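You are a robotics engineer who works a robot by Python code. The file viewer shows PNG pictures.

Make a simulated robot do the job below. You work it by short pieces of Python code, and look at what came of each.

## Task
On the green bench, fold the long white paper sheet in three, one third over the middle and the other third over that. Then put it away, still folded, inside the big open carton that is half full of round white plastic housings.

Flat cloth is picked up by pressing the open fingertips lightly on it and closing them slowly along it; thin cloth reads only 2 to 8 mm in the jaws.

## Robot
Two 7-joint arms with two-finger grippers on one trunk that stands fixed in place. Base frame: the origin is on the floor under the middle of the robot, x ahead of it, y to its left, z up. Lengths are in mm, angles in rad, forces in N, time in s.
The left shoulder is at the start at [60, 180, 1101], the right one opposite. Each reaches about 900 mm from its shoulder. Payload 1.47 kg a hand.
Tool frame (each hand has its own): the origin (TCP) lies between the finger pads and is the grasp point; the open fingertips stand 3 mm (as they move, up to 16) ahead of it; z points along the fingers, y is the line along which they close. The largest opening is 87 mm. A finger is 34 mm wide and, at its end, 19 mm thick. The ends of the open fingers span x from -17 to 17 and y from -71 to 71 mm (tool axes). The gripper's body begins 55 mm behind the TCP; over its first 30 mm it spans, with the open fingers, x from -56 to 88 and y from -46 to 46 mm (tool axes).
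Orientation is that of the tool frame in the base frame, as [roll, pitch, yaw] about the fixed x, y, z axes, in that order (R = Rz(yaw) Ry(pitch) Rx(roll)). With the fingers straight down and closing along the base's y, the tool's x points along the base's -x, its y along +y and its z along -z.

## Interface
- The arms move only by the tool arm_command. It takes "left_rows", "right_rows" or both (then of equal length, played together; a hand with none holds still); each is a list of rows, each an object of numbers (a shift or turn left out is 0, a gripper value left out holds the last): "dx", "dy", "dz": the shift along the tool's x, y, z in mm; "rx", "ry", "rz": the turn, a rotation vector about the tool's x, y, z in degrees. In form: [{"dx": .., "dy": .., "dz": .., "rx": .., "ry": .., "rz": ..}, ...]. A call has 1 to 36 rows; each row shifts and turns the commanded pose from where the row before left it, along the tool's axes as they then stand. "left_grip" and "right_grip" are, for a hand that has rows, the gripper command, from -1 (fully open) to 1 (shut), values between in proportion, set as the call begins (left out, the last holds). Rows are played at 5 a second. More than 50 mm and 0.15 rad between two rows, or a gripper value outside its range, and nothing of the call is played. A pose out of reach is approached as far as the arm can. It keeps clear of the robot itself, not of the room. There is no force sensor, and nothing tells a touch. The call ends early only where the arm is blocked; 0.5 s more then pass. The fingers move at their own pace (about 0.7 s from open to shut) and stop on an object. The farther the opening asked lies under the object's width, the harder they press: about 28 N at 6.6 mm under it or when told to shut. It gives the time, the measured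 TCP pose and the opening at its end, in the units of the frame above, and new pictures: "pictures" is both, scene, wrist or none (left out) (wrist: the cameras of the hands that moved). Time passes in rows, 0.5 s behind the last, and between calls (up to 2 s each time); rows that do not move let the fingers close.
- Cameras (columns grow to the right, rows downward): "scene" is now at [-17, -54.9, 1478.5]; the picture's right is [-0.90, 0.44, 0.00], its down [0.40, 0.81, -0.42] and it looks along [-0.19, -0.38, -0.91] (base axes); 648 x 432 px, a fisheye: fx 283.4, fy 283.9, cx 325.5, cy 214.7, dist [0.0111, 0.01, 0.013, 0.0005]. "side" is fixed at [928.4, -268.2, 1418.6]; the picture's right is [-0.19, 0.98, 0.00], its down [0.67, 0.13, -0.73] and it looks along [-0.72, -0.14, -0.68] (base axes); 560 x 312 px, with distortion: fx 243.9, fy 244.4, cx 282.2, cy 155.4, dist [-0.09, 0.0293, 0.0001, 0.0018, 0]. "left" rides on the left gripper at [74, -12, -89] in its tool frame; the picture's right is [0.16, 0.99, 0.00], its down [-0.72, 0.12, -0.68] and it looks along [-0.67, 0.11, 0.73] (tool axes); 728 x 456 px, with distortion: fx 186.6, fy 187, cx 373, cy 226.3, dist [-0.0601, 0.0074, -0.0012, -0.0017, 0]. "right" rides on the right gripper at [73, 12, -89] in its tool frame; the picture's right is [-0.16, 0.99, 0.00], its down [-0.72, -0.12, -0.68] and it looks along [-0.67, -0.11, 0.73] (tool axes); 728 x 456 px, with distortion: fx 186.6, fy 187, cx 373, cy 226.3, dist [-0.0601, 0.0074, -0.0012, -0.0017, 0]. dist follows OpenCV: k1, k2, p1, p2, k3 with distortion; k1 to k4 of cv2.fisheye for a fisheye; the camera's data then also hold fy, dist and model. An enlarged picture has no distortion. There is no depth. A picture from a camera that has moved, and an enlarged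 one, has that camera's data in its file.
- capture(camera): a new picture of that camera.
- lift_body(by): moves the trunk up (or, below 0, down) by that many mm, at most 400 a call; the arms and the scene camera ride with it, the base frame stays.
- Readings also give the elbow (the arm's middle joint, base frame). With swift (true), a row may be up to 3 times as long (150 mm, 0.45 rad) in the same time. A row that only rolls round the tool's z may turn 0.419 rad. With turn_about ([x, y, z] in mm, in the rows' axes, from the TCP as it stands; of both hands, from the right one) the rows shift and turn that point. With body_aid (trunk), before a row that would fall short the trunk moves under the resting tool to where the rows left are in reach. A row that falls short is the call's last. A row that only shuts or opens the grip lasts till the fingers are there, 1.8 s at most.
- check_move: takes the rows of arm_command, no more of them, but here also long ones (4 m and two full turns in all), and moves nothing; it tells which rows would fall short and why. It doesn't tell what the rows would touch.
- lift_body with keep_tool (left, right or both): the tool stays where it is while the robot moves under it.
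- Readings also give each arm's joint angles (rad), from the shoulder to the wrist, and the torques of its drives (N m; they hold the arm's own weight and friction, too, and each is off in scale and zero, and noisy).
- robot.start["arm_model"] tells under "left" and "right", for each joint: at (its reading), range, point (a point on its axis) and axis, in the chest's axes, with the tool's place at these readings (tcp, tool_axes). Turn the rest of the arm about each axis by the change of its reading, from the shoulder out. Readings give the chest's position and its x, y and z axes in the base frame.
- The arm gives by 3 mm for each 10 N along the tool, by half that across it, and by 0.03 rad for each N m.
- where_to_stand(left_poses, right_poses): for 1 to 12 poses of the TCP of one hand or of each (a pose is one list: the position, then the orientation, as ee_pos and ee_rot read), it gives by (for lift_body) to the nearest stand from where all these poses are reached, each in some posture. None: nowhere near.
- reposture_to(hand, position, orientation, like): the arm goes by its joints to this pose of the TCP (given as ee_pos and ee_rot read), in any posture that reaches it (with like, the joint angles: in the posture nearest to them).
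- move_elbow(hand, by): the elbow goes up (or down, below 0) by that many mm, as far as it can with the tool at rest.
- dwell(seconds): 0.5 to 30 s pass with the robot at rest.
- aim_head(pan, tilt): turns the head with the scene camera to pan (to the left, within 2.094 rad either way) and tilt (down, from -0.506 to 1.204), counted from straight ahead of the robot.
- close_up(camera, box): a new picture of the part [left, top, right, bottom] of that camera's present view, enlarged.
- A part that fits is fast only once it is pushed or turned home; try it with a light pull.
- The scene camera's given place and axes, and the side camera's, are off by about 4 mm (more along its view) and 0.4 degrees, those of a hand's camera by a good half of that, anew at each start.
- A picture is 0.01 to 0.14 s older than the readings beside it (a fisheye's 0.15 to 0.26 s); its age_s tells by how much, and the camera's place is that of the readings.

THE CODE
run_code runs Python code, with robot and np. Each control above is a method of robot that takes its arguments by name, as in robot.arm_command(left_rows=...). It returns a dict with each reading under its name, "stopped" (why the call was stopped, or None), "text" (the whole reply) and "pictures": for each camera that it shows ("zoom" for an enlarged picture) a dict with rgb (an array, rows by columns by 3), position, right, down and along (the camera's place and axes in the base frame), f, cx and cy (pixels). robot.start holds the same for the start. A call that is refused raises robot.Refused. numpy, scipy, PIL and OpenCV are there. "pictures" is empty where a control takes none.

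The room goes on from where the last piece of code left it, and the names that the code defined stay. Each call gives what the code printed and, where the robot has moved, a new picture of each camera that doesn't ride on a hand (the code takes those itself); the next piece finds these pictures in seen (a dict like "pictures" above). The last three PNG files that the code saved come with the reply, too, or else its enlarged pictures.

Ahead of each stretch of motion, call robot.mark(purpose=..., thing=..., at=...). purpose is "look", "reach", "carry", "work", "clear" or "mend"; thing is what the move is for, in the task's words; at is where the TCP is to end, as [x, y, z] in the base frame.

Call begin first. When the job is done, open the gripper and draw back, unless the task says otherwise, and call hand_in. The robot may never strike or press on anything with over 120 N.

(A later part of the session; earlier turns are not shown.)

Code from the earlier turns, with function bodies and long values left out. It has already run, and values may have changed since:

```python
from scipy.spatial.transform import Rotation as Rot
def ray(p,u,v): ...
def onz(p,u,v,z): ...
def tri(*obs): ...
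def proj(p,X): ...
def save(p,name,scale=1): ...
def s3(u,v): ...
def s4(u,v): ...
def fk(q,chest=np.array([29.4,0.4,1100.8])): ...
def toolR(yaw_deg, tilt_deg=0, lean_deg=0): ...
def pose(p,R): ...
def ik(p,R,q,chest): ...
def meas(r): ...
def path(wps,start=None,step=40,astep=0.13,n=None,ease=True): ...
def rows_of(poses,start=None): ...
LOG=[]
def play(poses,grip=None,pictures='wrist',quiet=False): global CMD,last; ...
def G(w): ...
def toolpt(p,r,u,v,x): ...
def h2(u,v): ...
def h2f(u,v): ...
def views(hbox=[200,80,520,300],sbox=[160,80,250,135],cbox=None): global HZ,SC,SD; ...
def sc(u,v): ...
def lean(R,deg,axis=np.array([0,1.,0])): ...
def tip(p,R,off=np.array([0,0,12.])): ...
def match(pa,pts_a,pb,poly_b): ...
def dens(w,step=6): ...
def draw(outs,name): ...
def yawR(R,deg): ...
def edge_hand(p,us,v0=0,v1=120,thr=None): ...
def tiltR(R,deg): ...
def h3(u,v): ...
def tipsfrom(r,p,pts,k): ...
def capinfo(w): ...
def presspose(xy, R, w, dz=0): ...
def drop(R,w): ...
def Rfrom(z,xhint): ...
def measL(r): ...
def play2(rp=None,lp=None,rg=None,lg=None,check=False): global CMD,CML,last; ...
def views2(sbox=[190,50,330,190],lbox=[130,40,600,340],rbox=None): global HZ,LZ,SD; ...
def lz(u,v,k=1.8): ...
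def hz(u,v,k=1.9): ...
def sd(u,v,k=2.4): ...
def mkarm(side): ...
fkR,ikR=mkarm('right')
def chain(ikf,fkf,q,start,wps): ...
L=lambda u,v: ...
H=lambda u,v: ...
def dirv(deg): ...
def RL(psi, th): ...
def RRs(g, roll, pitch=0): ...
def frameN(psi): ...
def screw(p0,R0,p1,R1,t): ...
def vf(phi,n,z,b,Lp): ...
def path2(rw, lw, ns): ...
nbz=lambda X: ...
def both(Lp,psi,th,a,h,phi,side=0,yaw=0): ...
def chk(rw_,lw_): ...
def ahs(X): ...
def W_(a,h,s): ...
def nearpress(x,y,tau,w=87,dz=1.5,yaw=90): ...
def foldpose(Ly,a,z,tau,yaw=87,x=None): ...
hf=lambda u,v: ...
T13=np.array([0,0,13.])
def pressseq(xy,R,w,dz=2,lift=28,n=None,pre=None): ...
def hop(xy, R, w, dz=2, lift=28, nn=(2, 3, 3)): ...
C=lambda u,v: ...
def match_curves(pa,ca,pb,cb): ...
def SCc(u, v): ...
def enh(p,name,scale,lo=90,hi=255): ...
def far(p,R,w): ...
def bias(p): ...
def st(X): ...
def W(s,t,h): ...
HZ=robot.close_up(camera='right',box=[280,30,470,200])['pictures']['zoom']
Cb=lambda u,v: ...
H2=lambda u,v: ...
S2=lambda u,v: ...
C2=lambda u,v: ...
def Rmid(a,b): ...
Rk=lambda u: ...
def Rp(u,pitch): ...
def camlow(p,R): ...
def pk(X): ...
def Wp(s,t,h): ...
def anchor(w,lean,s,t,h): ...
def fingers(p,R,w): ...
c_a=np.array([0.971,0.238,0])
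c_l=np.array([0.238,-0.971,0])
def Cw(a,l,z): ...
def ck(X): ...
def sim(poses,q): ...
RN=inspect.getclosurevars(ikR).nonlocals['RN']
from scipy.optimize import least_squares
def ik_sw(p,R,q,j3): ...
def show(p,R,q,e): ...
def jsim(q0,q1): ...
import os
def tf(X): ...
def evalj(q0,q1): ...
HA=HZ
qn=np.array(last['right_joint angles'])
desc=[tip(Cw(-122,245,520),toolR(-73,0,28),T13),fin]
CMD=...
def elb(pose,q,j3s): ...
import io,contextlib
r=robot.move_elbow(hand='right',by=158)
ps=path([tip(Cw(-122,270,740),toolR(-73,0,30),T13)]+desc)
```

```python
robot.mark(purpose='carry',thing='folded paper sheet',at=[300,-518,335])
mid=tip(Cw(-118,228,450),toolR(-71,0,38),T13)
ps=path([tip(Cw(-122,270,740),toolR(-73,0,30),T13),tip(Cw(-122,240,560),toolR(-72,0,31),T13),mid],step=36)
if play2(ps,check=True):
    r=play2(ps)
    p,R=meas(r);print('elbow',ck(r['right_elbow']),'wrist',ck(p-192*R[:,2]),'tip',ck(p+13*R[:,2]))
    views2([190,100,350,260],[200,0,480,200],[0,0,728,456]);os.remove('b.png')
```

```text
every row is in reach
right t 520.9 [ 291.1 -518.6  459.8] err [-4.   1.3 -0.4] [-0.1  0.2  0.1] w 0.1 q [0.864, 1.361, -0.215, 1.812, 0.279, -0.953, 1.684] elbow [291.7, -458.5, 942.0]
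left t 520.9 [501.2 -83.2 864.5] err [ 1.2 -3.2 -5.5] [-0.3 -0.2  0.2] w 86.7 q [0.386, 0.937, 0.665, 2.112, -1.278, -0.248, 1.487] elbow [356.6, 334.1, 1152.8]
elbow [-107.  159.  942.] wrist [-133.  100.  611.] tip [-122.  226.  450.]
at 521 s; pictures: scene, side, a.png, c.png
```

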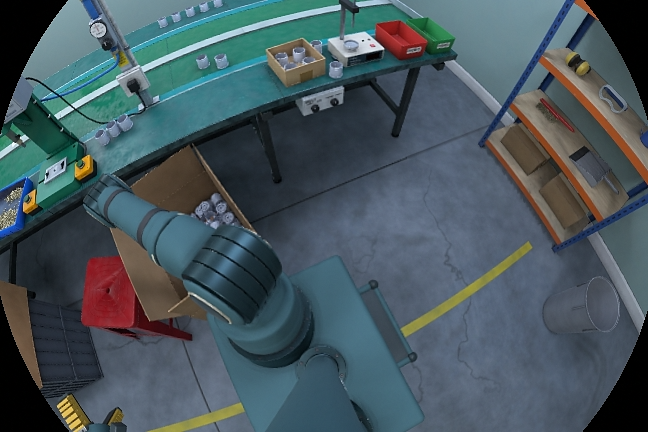

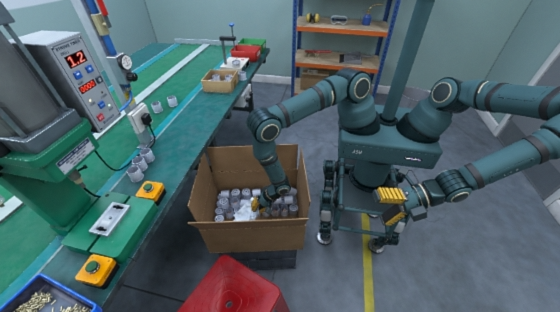

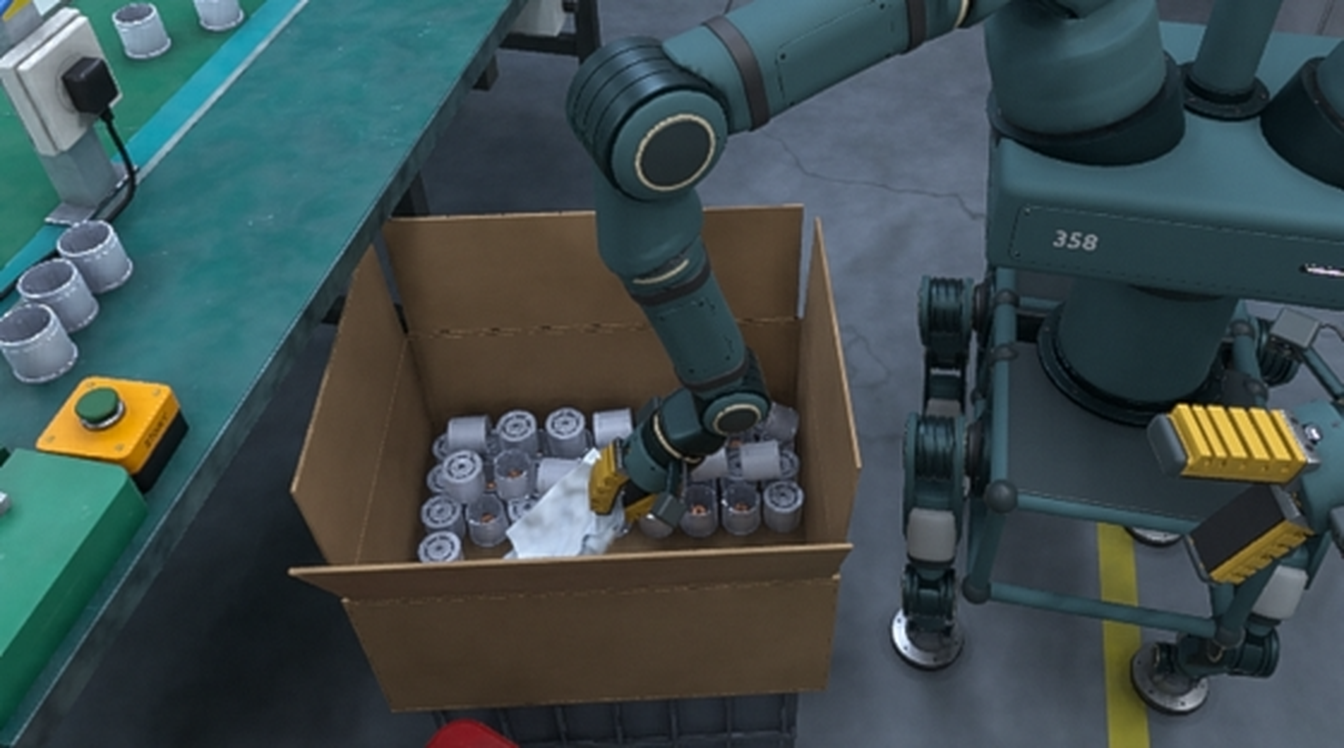

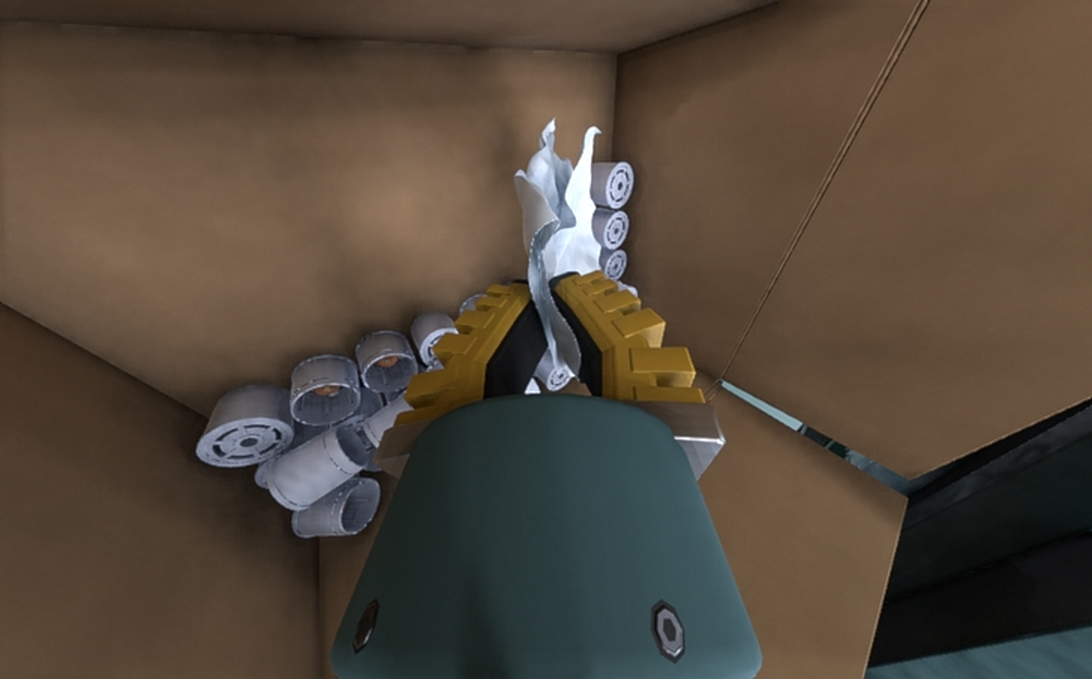

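```python
HM=HZ
def t2(a,b):
    X,e=tri((HA,a[0]/1.5,a[1]/1.5),(HM,b[0]/1.5,b[1]/1.5));return ck(X),e
print('floor corner +x-y',t2((472,91),(617,53)))
print('h-1',t2((478,157),(620,186)),'h0',t2((483,183),(617,230)),'h9',t2((308,253),(246,440)))
HD=robot.close_up(camera='right',box=[100,180,340,330])['pictures']['zoom'];save(HD,'a.png',1.5)
for z in (275,285,295):
    print(z,'wall foot',[ck(onz(HM,u/1.5,v/1.5,z)) for u,v in ((5,22),(400,42),(617,53))],'+y foot',[ck(onz(HM,u/1.5,v/1.5,z)) for u,v in ((2,302),(190,408))],'bases',[ck(onz(HM,u/1.5,v/1.5,z)) for u,v in ((255,384),(325,355),(382,332),(432,313))])
```

```text
floor corner +x-y (array([  1., 460., 276.]), [0.2, 0.2])
h-1 (array([-107.,  426.,  323.]), [3.1, 3.1]) h0 (array([-155.,  420.,  328.]), [2.3, 2.3]) h9 (array([-202.,   38.,  332.]), [1.0, 1.0])
275 wall foot [array([ -1.,  89., 275.]), array([  0., 244., 275.]), array([  2., 462., 275.])] +y foot [array([-98.,   4., 275.]), array([-193.,    5.,  275.])] bases [array([-195.,   41.,  275.]), array([-194.,   91.,  275.]), array([-194.,  139.,  275.]), array([-196.,  189.,  275.])]
285 wall foot [array([ -3.,  92., 285.]), array([ -2., 241., 285.]), array([ -0., 450., 285.])] +y foot [array([-97.,  10., 285.]), array([-188.,   11.,  285.])] bases [array([-190.,   46.,  285.]), array([-189.,   94.,  285.]), array([-189.,  140.,  285.]), array([-190.,  188.,  285.])]
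295 wall foot [array([ -5.,  95., 295.]), array([ -4., 238., 295.]), array([ -3., 439., 295.])] +y foot [array([-95.,  16., 295.]), array([-183.,   17.,  295.])] bases [array([-184.,   51.,  295.]), array([-184.,   97.,  295.]), array([-184.,  141.,  295.]), array([-185.,  187.,  295.])]
at 521 s; pictures: a.png
```

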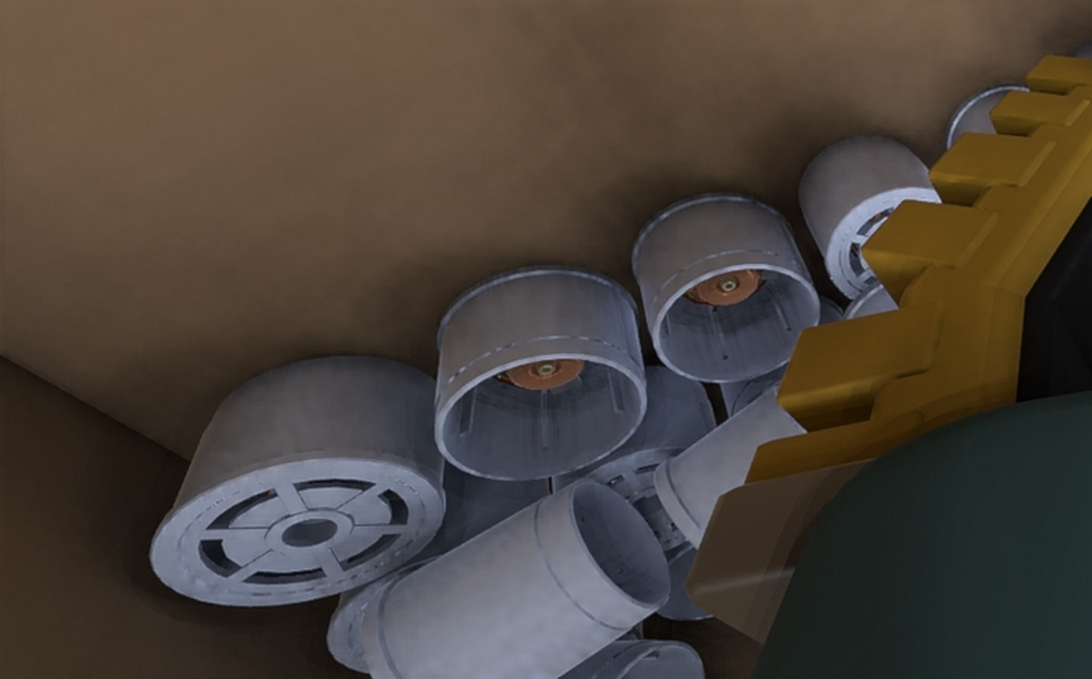

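```python
fin=tip(Cw(-108,228,332),toolR(-72,0,47),T13)
ps=path([tip(Cw(-110,243,378),toolR(-72,0,44),T13),fin],n=7)
if play2(ps,check=True):
    r=play2(ps)
    p,R=meas(r);print('elbow',ck(r['right_elbow']),'wrist',ck(p-192*R[:,2]),'tip',ck(p+13*R[:,2]))
    views2([190,100,350,260],[200,0,480,200],[150,20,600,350]);os.remove('b.png')
```

```text
every row is in reach
right t 522.7 [ 298.8 -514.8  342. ] err [-5.7  1.2  1.1] [0.4 0.3 0.2] w 0.1 q [0.913, 1.754, -0.204, 1.318, 0.368, -1.009, 1.628] elbow [269.9, -412.0, 807.3]
left t 522.7 [501.2 -83.  864.6] err [ 1.2 -3.  -5.4] [-0.3 -0.2  0.2] w 86.7 q [0.386, 0.935, 0.665, 2.112, -1.279, -0.246, 1.487] elbow [356.4, 334.9, 1149.3]
elbow [-117.  109.  807.] wrist [-124.   77.  474.] tip [-113.  225.  333.]
at 523 s; pictures: scene, side, a.png, c.png
```

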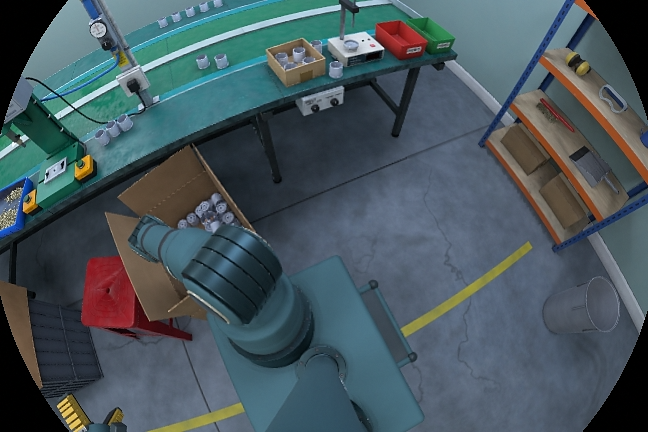

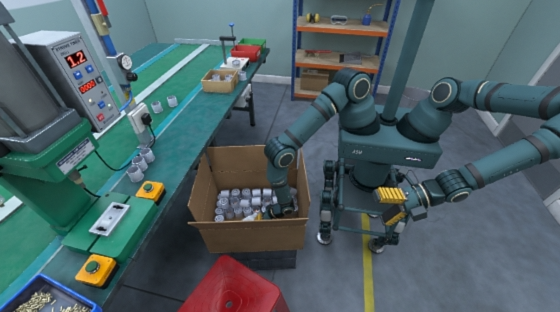

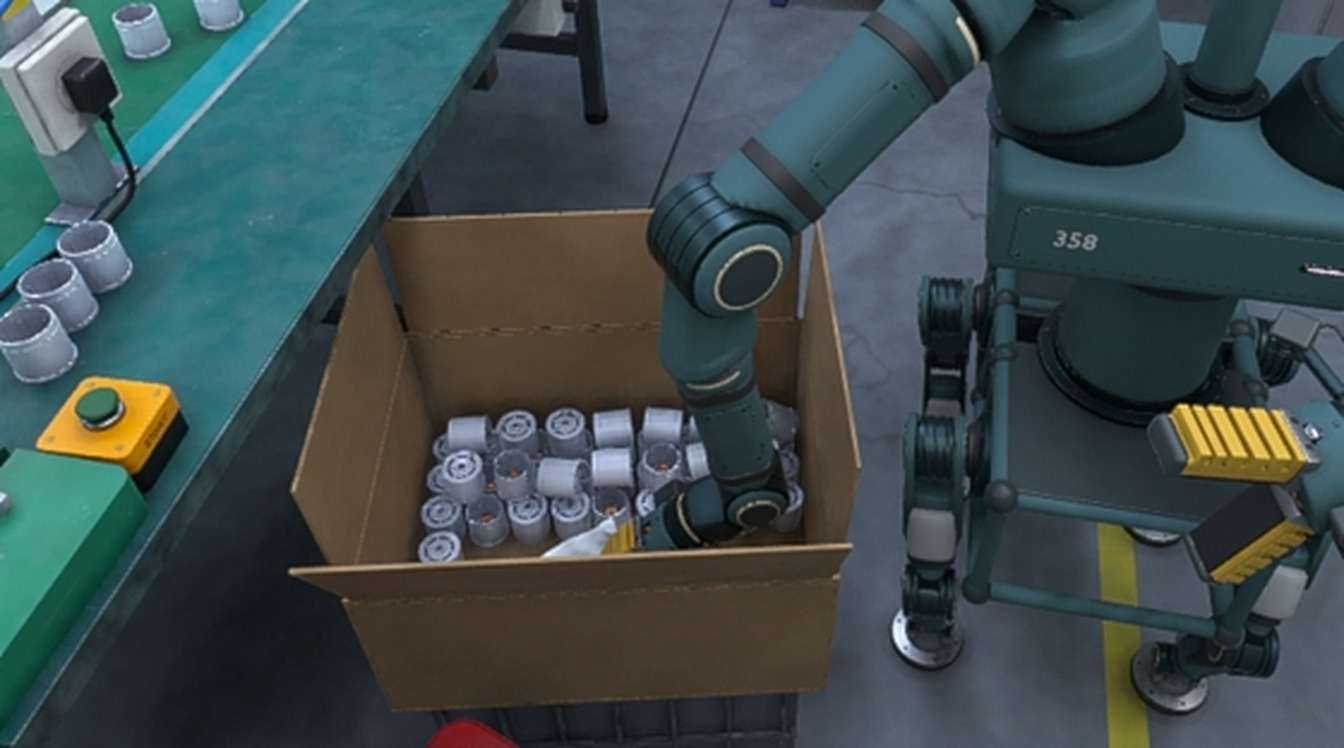

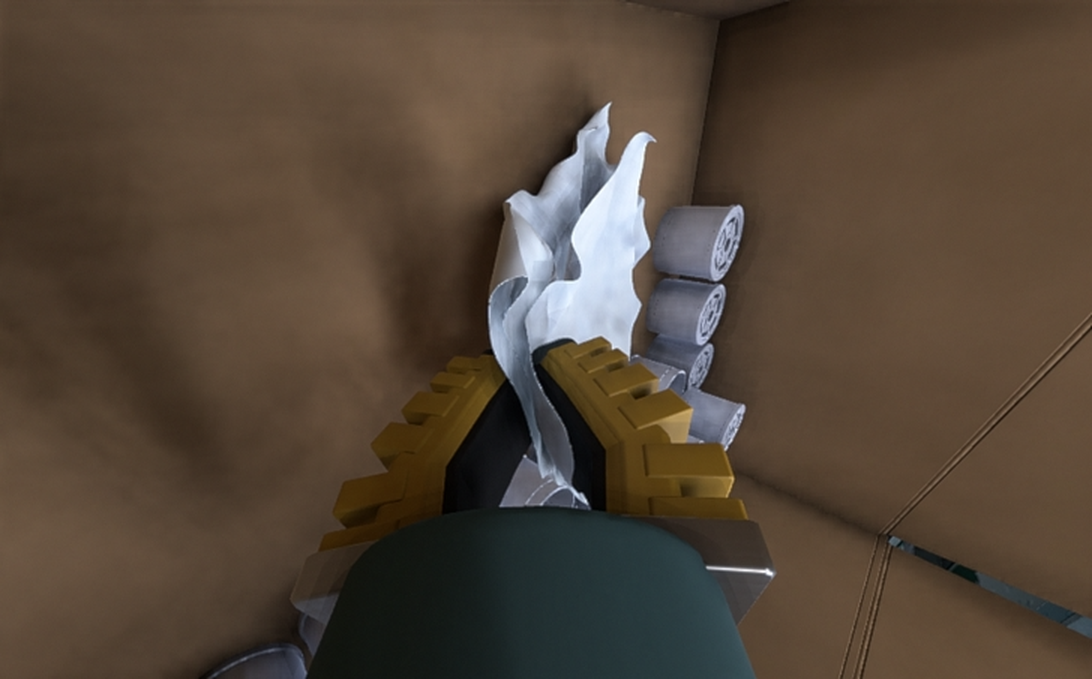

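```python
robot.mark(purpose='clear',thing='folded paper sheet',at=[285,-480,760])
r=play2([CMD],rg=G(72))
views2([200,180,320,240],[200,0,480,200],[150,20,600,350]);os.remove('b.png')
```

```text
right t 523.7 [ 298.6 -514.9  342. ] err [-5.9  1.1  1.1] [0.4 0.3 0.2] w 73.1 q [0.915, 1.754, -0.204, 1.318, 0.367, -1.009, 1.63] elbow [266.2, -409.4, 809.0]
left t 523.7 [501.2 -83.1 864.6] err [ 1.2 -3.1 -5.4] [-0.3 -0.2  0.2] w 86.7 q [0.386, 0.935, 0.665, 2.112, -1.279, -0.248, 1.487] elbow [356.4, 334.9, 1149.3]
at 524 s; pictures: scene, side, a.png, c.png
```

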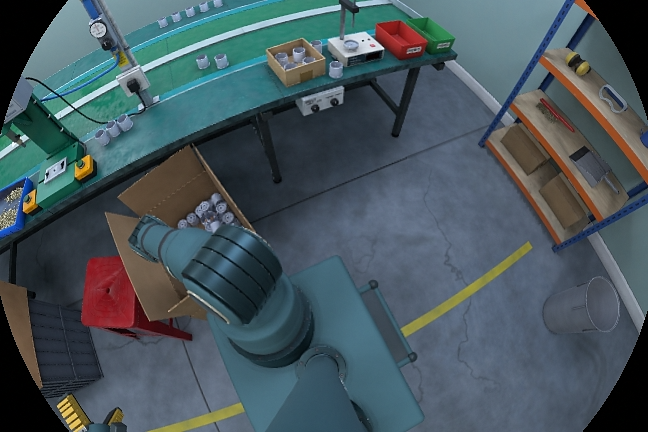

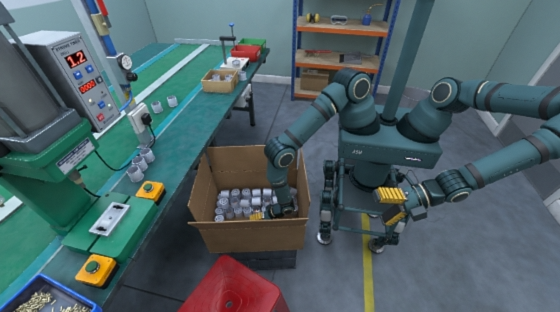

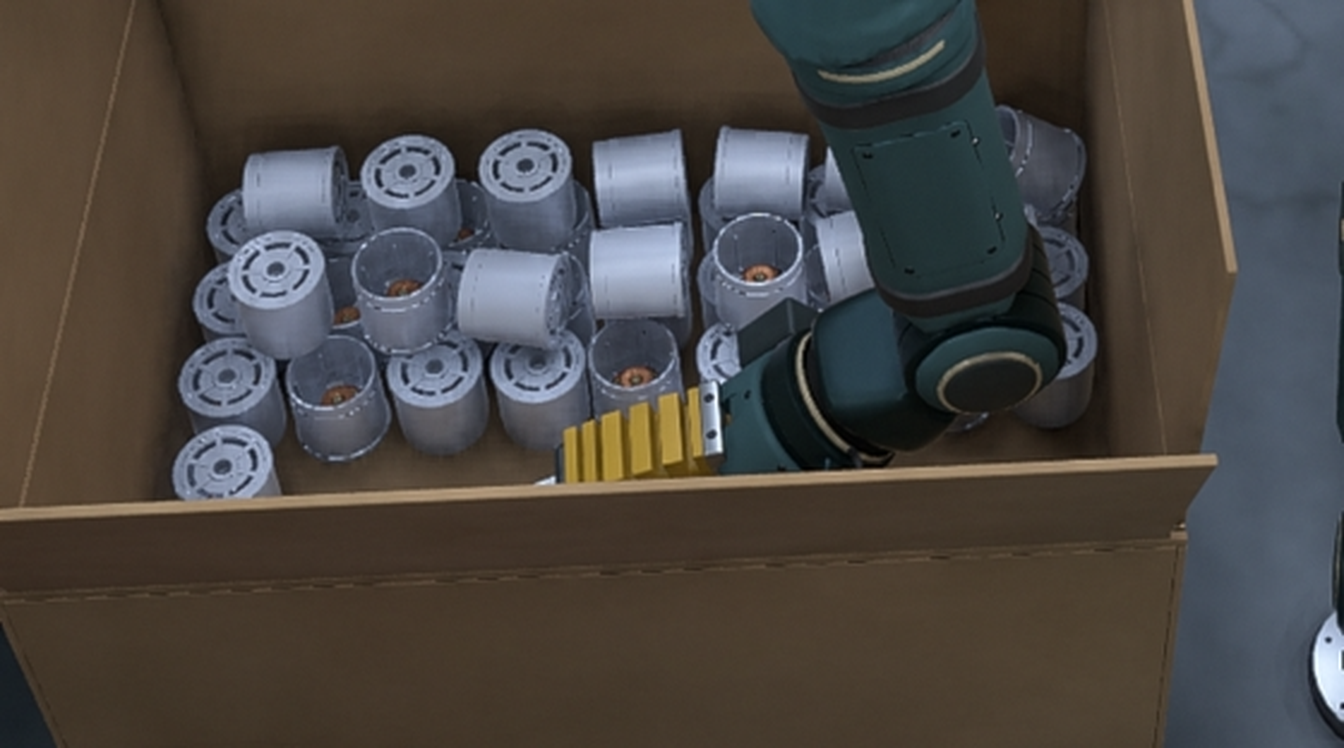

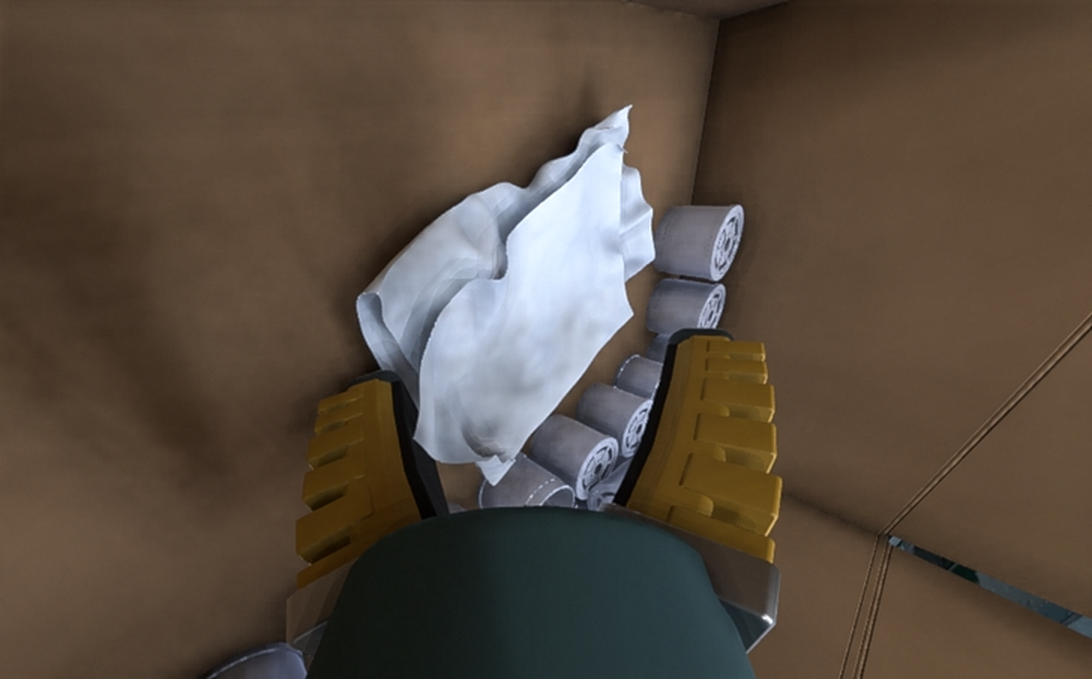

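```python
off=np.array([0,-37,6.]);L0_=CMD[0]+CMD[1]@off;print(ck(L0_))
w1=tip(L0_-32*c_l+[0,0,7],toolR(-72,0,36),off)
w2=tip(L0_-42*c_l-4*c_a+[0,0,45],toolR(-72,0,29),off)
w3=tip(L0_-36*c_l-8*c_a+[0,0,125],toolR(-72,0,22),off)
ps=path([w1,w2,w3],n=8)
for p,R in ps: print('low',ck(p+R@off),'up',ck(p+R@[0,37,6]),'wr',ck(p-192*R[:,2]))
if play2(ps,check=True):
    r=play2(ps)
    views2([200,180,320,240],[200,0,480,200],[150,20,600,350]);os.remove('b.png')
```

```text
[-110.  198.  310.]
low [-110.  189.  311.] up [-106.  242.  363.] wr [-118.   77.  477.]
low [-109.  175.  313.] up [-105.  231.  361.] wr [-117.   76.  489.]
low [-110.  165.  318.] up [-106.  225.  360.] wr [-117.   80.  500.]
low [-113.  157.  343.] up [-109.  221.  381.] wr [-119.   88.  532.]
low [-115.  155.  370.] up [-110.  221.  404.] wr [-119.   96.  562.]
low [-116.  156.  395.] up [-111.  222.  427.] wr [-120.  104.  590.]
low [-117.  159.  421.] up [-112.  227.  450.] wr [-121.  115.  618.]
low [-118.  162.  435.] up [-113.  230.  462.] wr [-121.  122.  632.]
every row is in reach
right t 526.4 [ 286.2 -490.9  454.2] err [-5.4  2.8  0.1] [ 0.1 -0.1  0.2] w 73.1 q [0.895, 1.285, -0.168, 1.829, 0.279, -0.635, 1.632] elbow [281.6, -469.0, 966.8]
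left t 526.4 [501.1 -83.1 864.6] err [ 1.1 -3.1 -5.4] [-0.3 -0.2  0.2] w 86.7 q [0.389, 0.934, 0.67, 2.112, -1.281, -0.244, 1.492] elbow [356.3, 334.3, 1148.3]
at 526 s; pictures: scene, side, a.png, c.png
```

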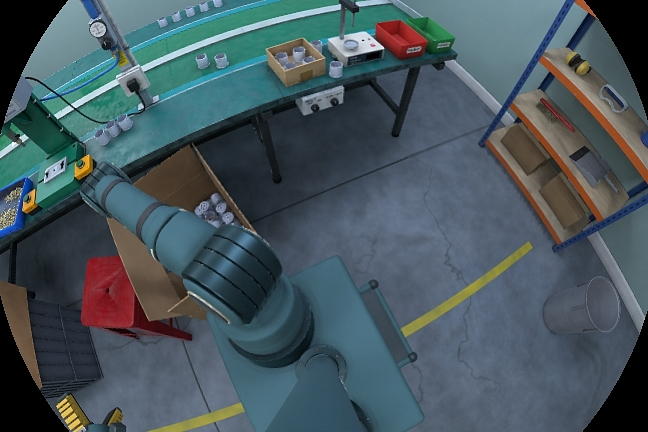

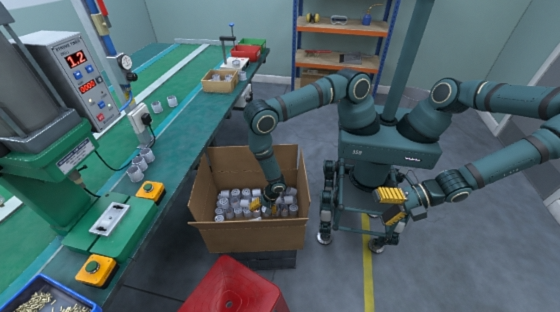

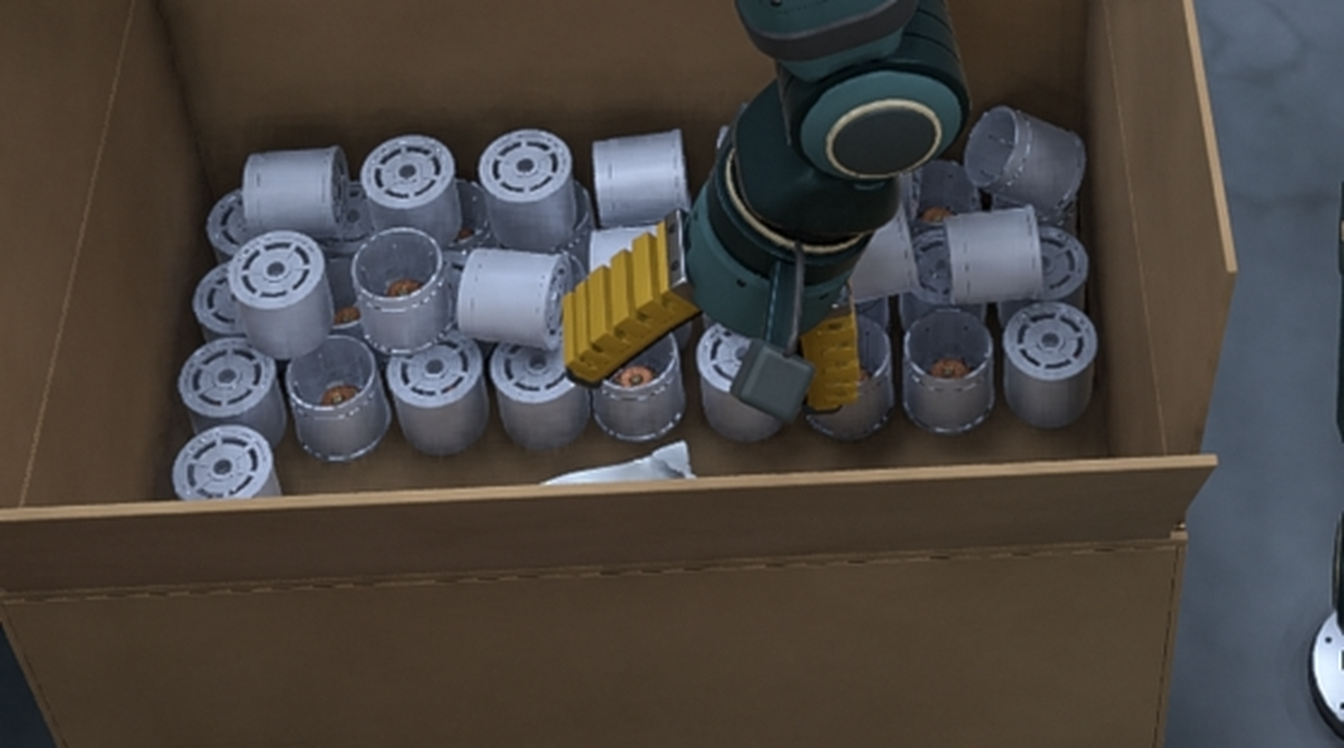

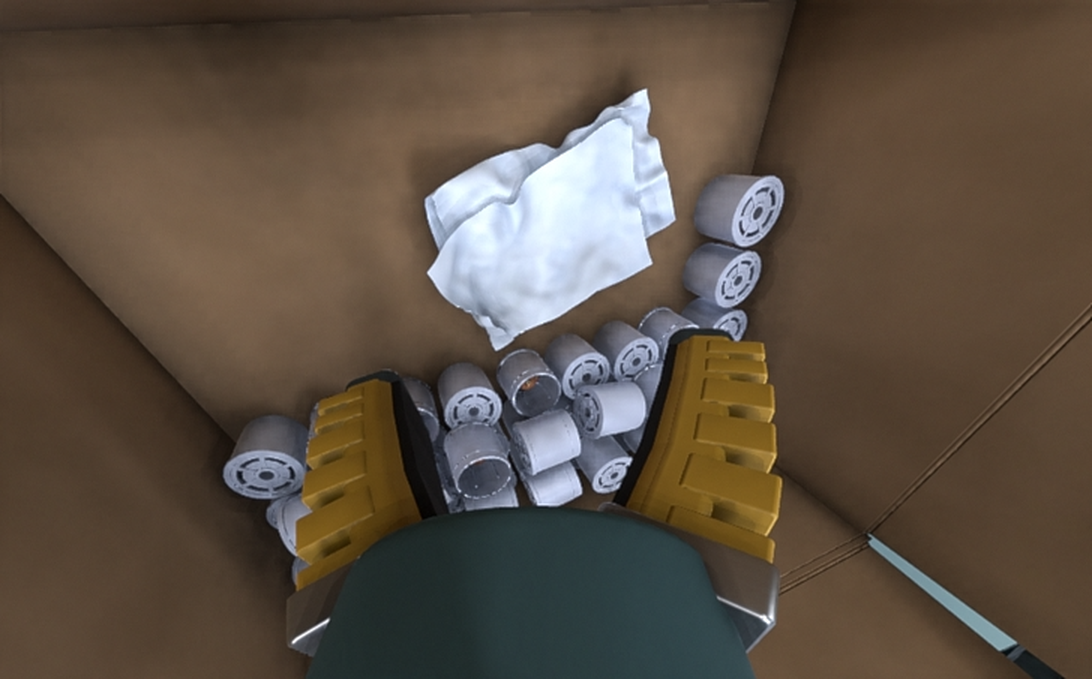

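```python
HF=HZ
HE=robot.close_up(camera='right',box=[310,50,460,200])['pictures']['zoom'];save(HE,'a.png',1.8)
HO=LOG[-2][1]['pictures']['right'];save(HO['rgb'][40:300,260:460],'b.png',3.5)
print(HE['rgb'].shape)
```

```text
(453, 728, 3)
at 526 s; pictures: a.png, b.png
```

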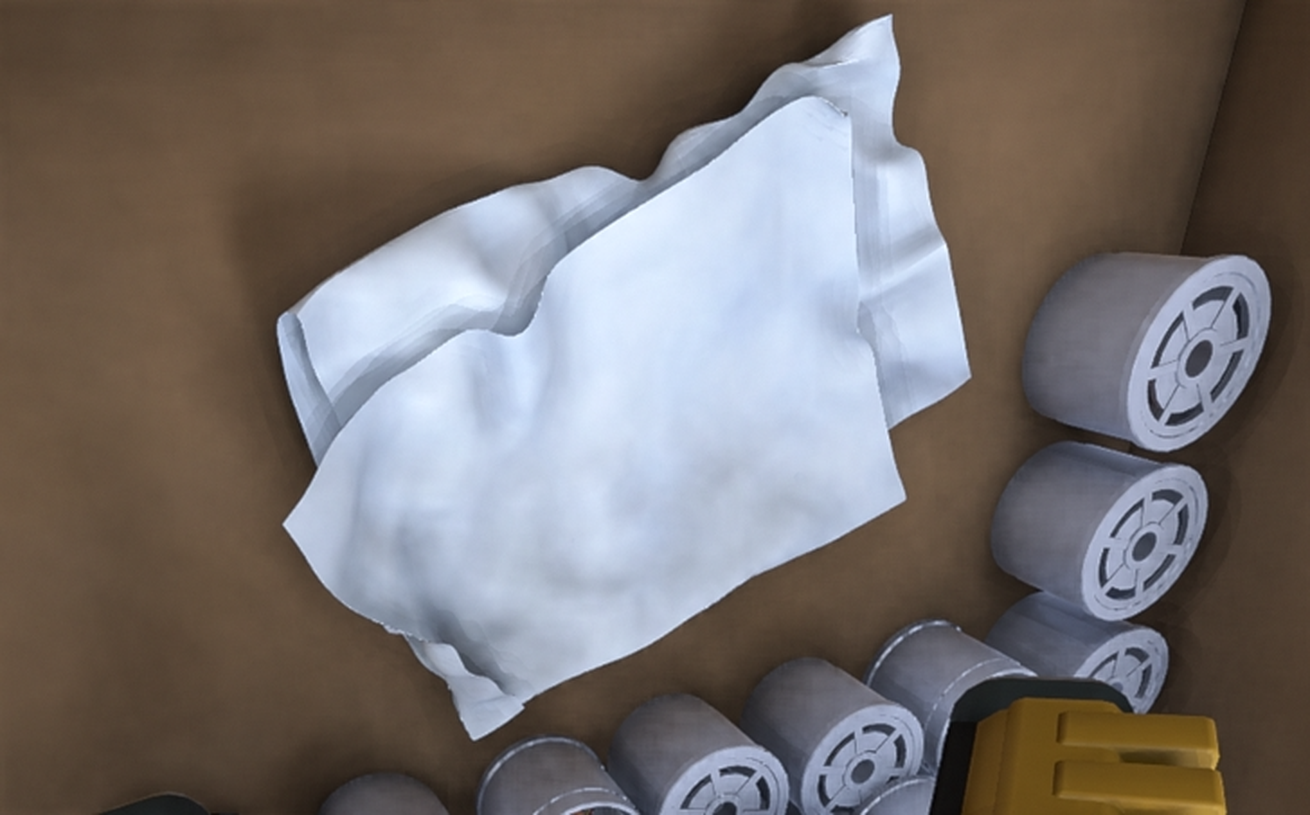

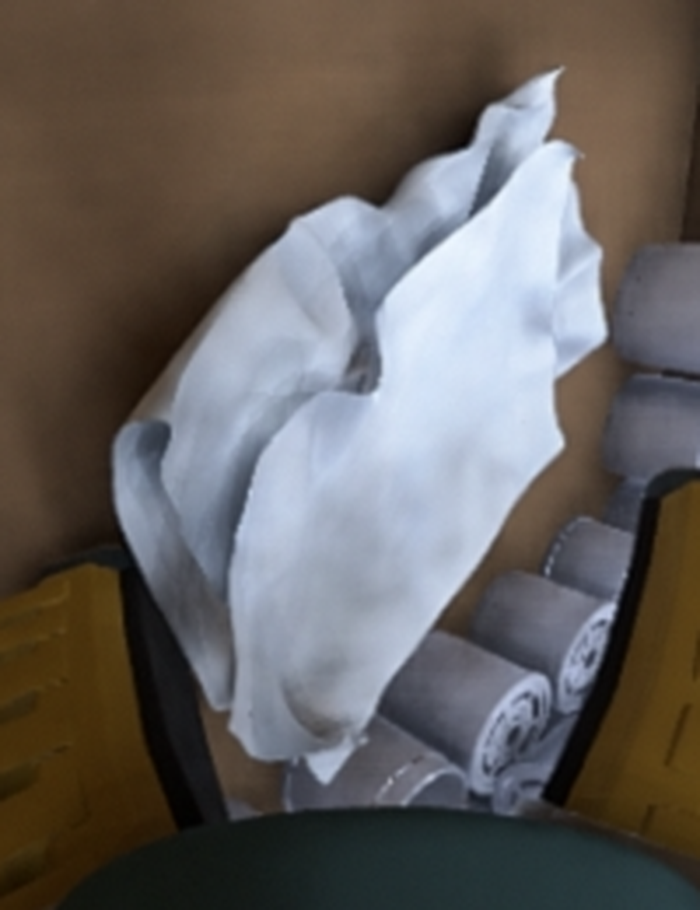

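```python
def t3(a,b):
    X,e=tri((HE,a[0]/1.8,a[1]/1.8),(HO,260+(b[0]+.5)/3.5-.5,40+(b[1]+.5)/3.5-.5));return ck(X),e
for nm,a,b in (('c1far',(891,15),(562,68)),('A2',(848,115),(580,155)),('B2',(970,377),(607,340)),('c2far',(905,497),(563,447)),('c2near',(473,740),(326,784)),('A1',(284,524),(231,733)),('c1near',(285,316),(130,425)),('Amid',(517,334),(378,395))):
    print(nm,t3(a,b))
```

```text
c1far (array([-36., 334., 296.]), [0.5, 0.5])
A2 (array([-52., 311., 316.]), [1.3, 1.3])
B2 (array([-111.,  374.,  293.]), [0.1, 0.1])
c2far (array([-144.,  361.,  286.]), [2.2, 2.2])
c2near (array([-166.,  207.,  320.]), [1.2, 1.2])
A1 (array([-95., 173., 359.]), [0.3, 0.3])
c1near (array([-69., 185., 333.]), [0.6, 0.6])
Amid (array([-79., 229., 330.]), [1.4, 1.4])
at 526 s; pictures: none, as the robot has not moved
```

```python
w4=tip(Cw(-160,250,560),toolR(-72,0,18),np.zeros(3))
r=play2(path([w4]),rg=-1)
HG=robot.close_up(camera='right',box=[240,60,420,200])['pictures']['zoom'];save(HG,'a.png',1.8)
```

```text
right t 527.9 [ 258.3 -558.7  562.6] err [-3.8  0.1  2.6] [0.1 0.  0.2] w 87.3 q [0.974, 0.941, -0.195, 1.972, 0.183, -0.384, 1.574] elbow [232.2, -494.5, 1082.7]
left t 527.9 [501.2 -83.2 864.5] err [ 1.2 -3.2 -5.5] [-0.3 -0.2  0.2] w 86.7 q [0.387, 0.934, 0.67, 2.112, -1.281, -0.244, 1.492] elbow [356.3, 334.3, 1148.3]
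at 528 s; pictures: scene, side, a.png
```

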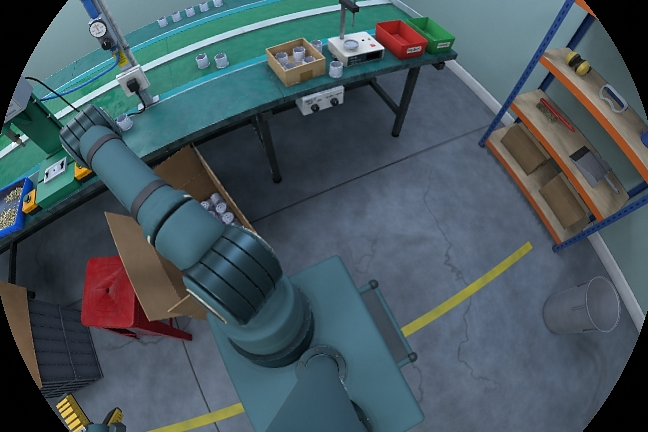

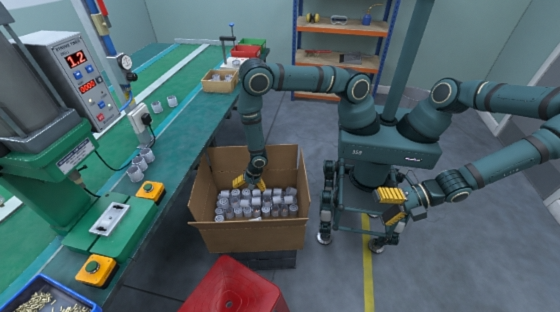

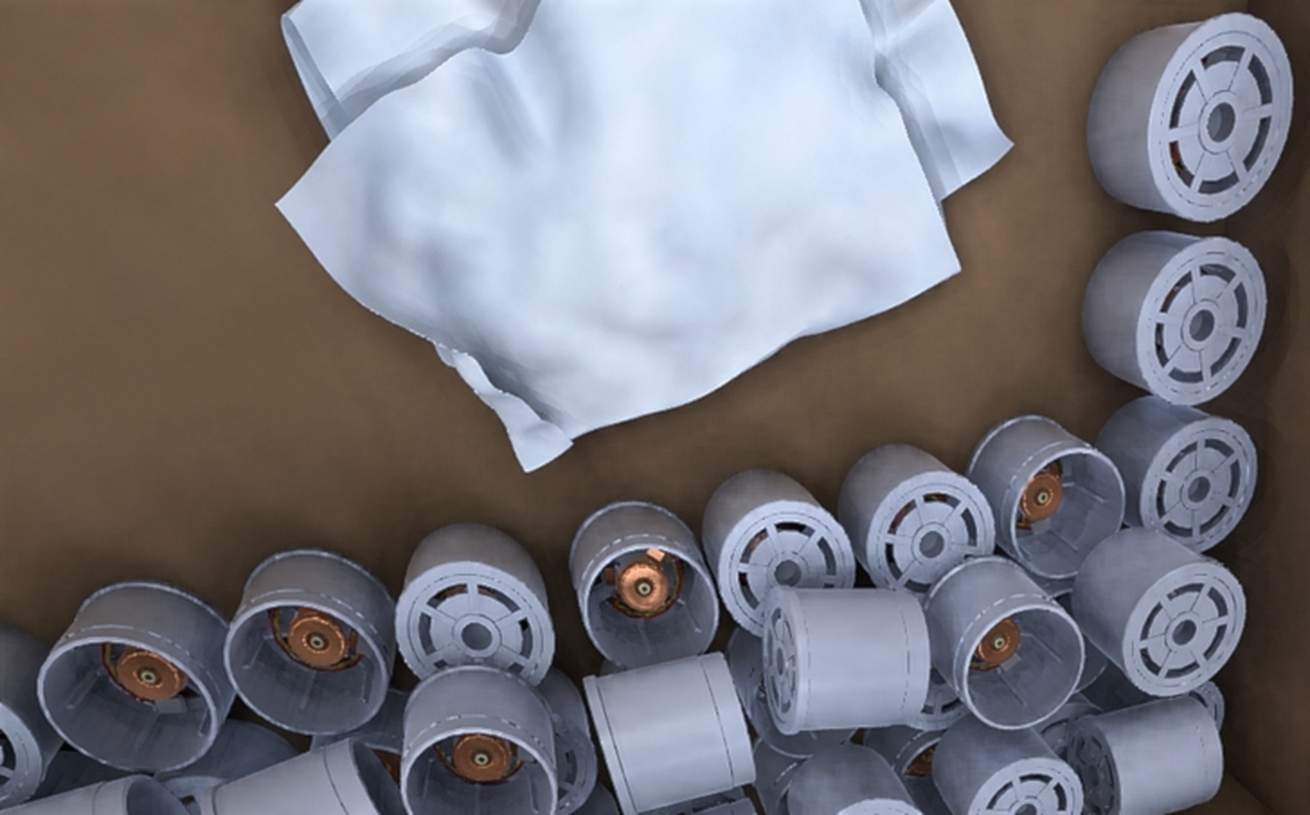

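```python
def t4(a,b):
    X,e=tri((HE,a[0]/1.8,a[1]/1.8),(HG,b[0]/1.8,b[1]/1.8));return ck(X),e
for nm,a,b in (('B2',(970,377),(1013,145)),('c2far',(905,497),(960,269)),('c2near',(473,740),(526,472)),('A1',(284,524),(276,204)),('c1near',(285,316),(284,16)),('Amid',(517,334),(505,52)),('h-1',(1199,361),(1220,122)),('h0',(1146,543),(1203,323))):
    print(nm,t4(a,b))
HH=robot.close_up(camera='right',box=[250,15,400,150])['pictures']['zoom'];save(HH,'a.png',1.8)
```

```text
B2 (array([-112.,  376.,  290.]), [0.1, 0.1])
c2far (array([-140.,  357.,  292.]), [0.2, 0.2])
c2near (array([-173.,  211.,  306.]), [0.5, 0.5])
A1 (array([-103.,  176.,  328.]), [0.4, 0.4])
c1near (array([-71., 189., 303.]), [0.6, 0.6])
Amid (array([-81., 236., 308.]), [0.0, 0.0])
h-1 (array([-111.,  427.,  321.]), [0.1, 0.1])
h0 (array([-161.,  429.,  320.]), [0.2, 0.2])
at 528 s; pictures: a.png
```

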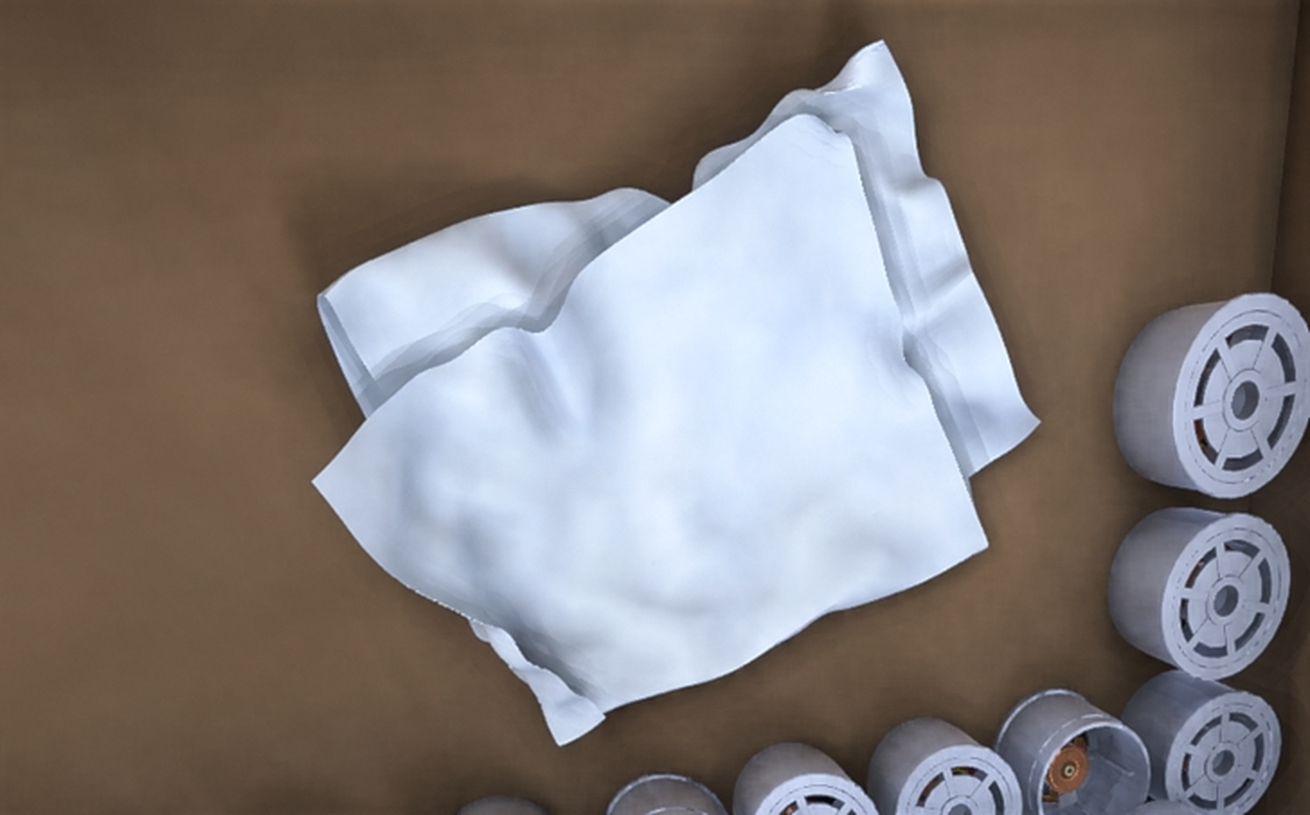

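```python
w5=tip(Cw(-160,270,790),toolR(-72,0,22),np.zeros(3))
robot.mark(purpose='clear',thing='big open carton',at=[float(x) for x in w5[0].round()])
ps=path([w5])
if play2(ps,check=True):
    r=play2(ps)
    HH=robot.close_up(camera='right',box=[60,0,460,260])['pictures']['zoom'];save(HH,'a.png',1.8)
    SS=robot.close_up(camera='side',box=[60,20,360,280])['pictures']['zoom'];save(SS,'b.png',2.4)
```

```text
every row is in reach
right t 529.8 [ 265.7 -576.8  789.7] err [-1.2  1.5 -0.3] [0.4 0.3 0.2] w 87.3 q [0.492, 0.368, -0.642, 2.22, 0.4, -0.063, 1.368] elbow [190.3, -383.6, 1277.3]
left t 529.8 [501.2 -83.1 864.5] err [ 1.2 -3.1 -5.5] [-0.3 -0.2  0.2] w 86.7 q [0.389, 0.934, 0.67, 2.112, -1.281, -0.244, 1.492] elbow [356.3, 334.3, 1148.3]
at 530 s; pictures: scene, side, a.png, b.png
```

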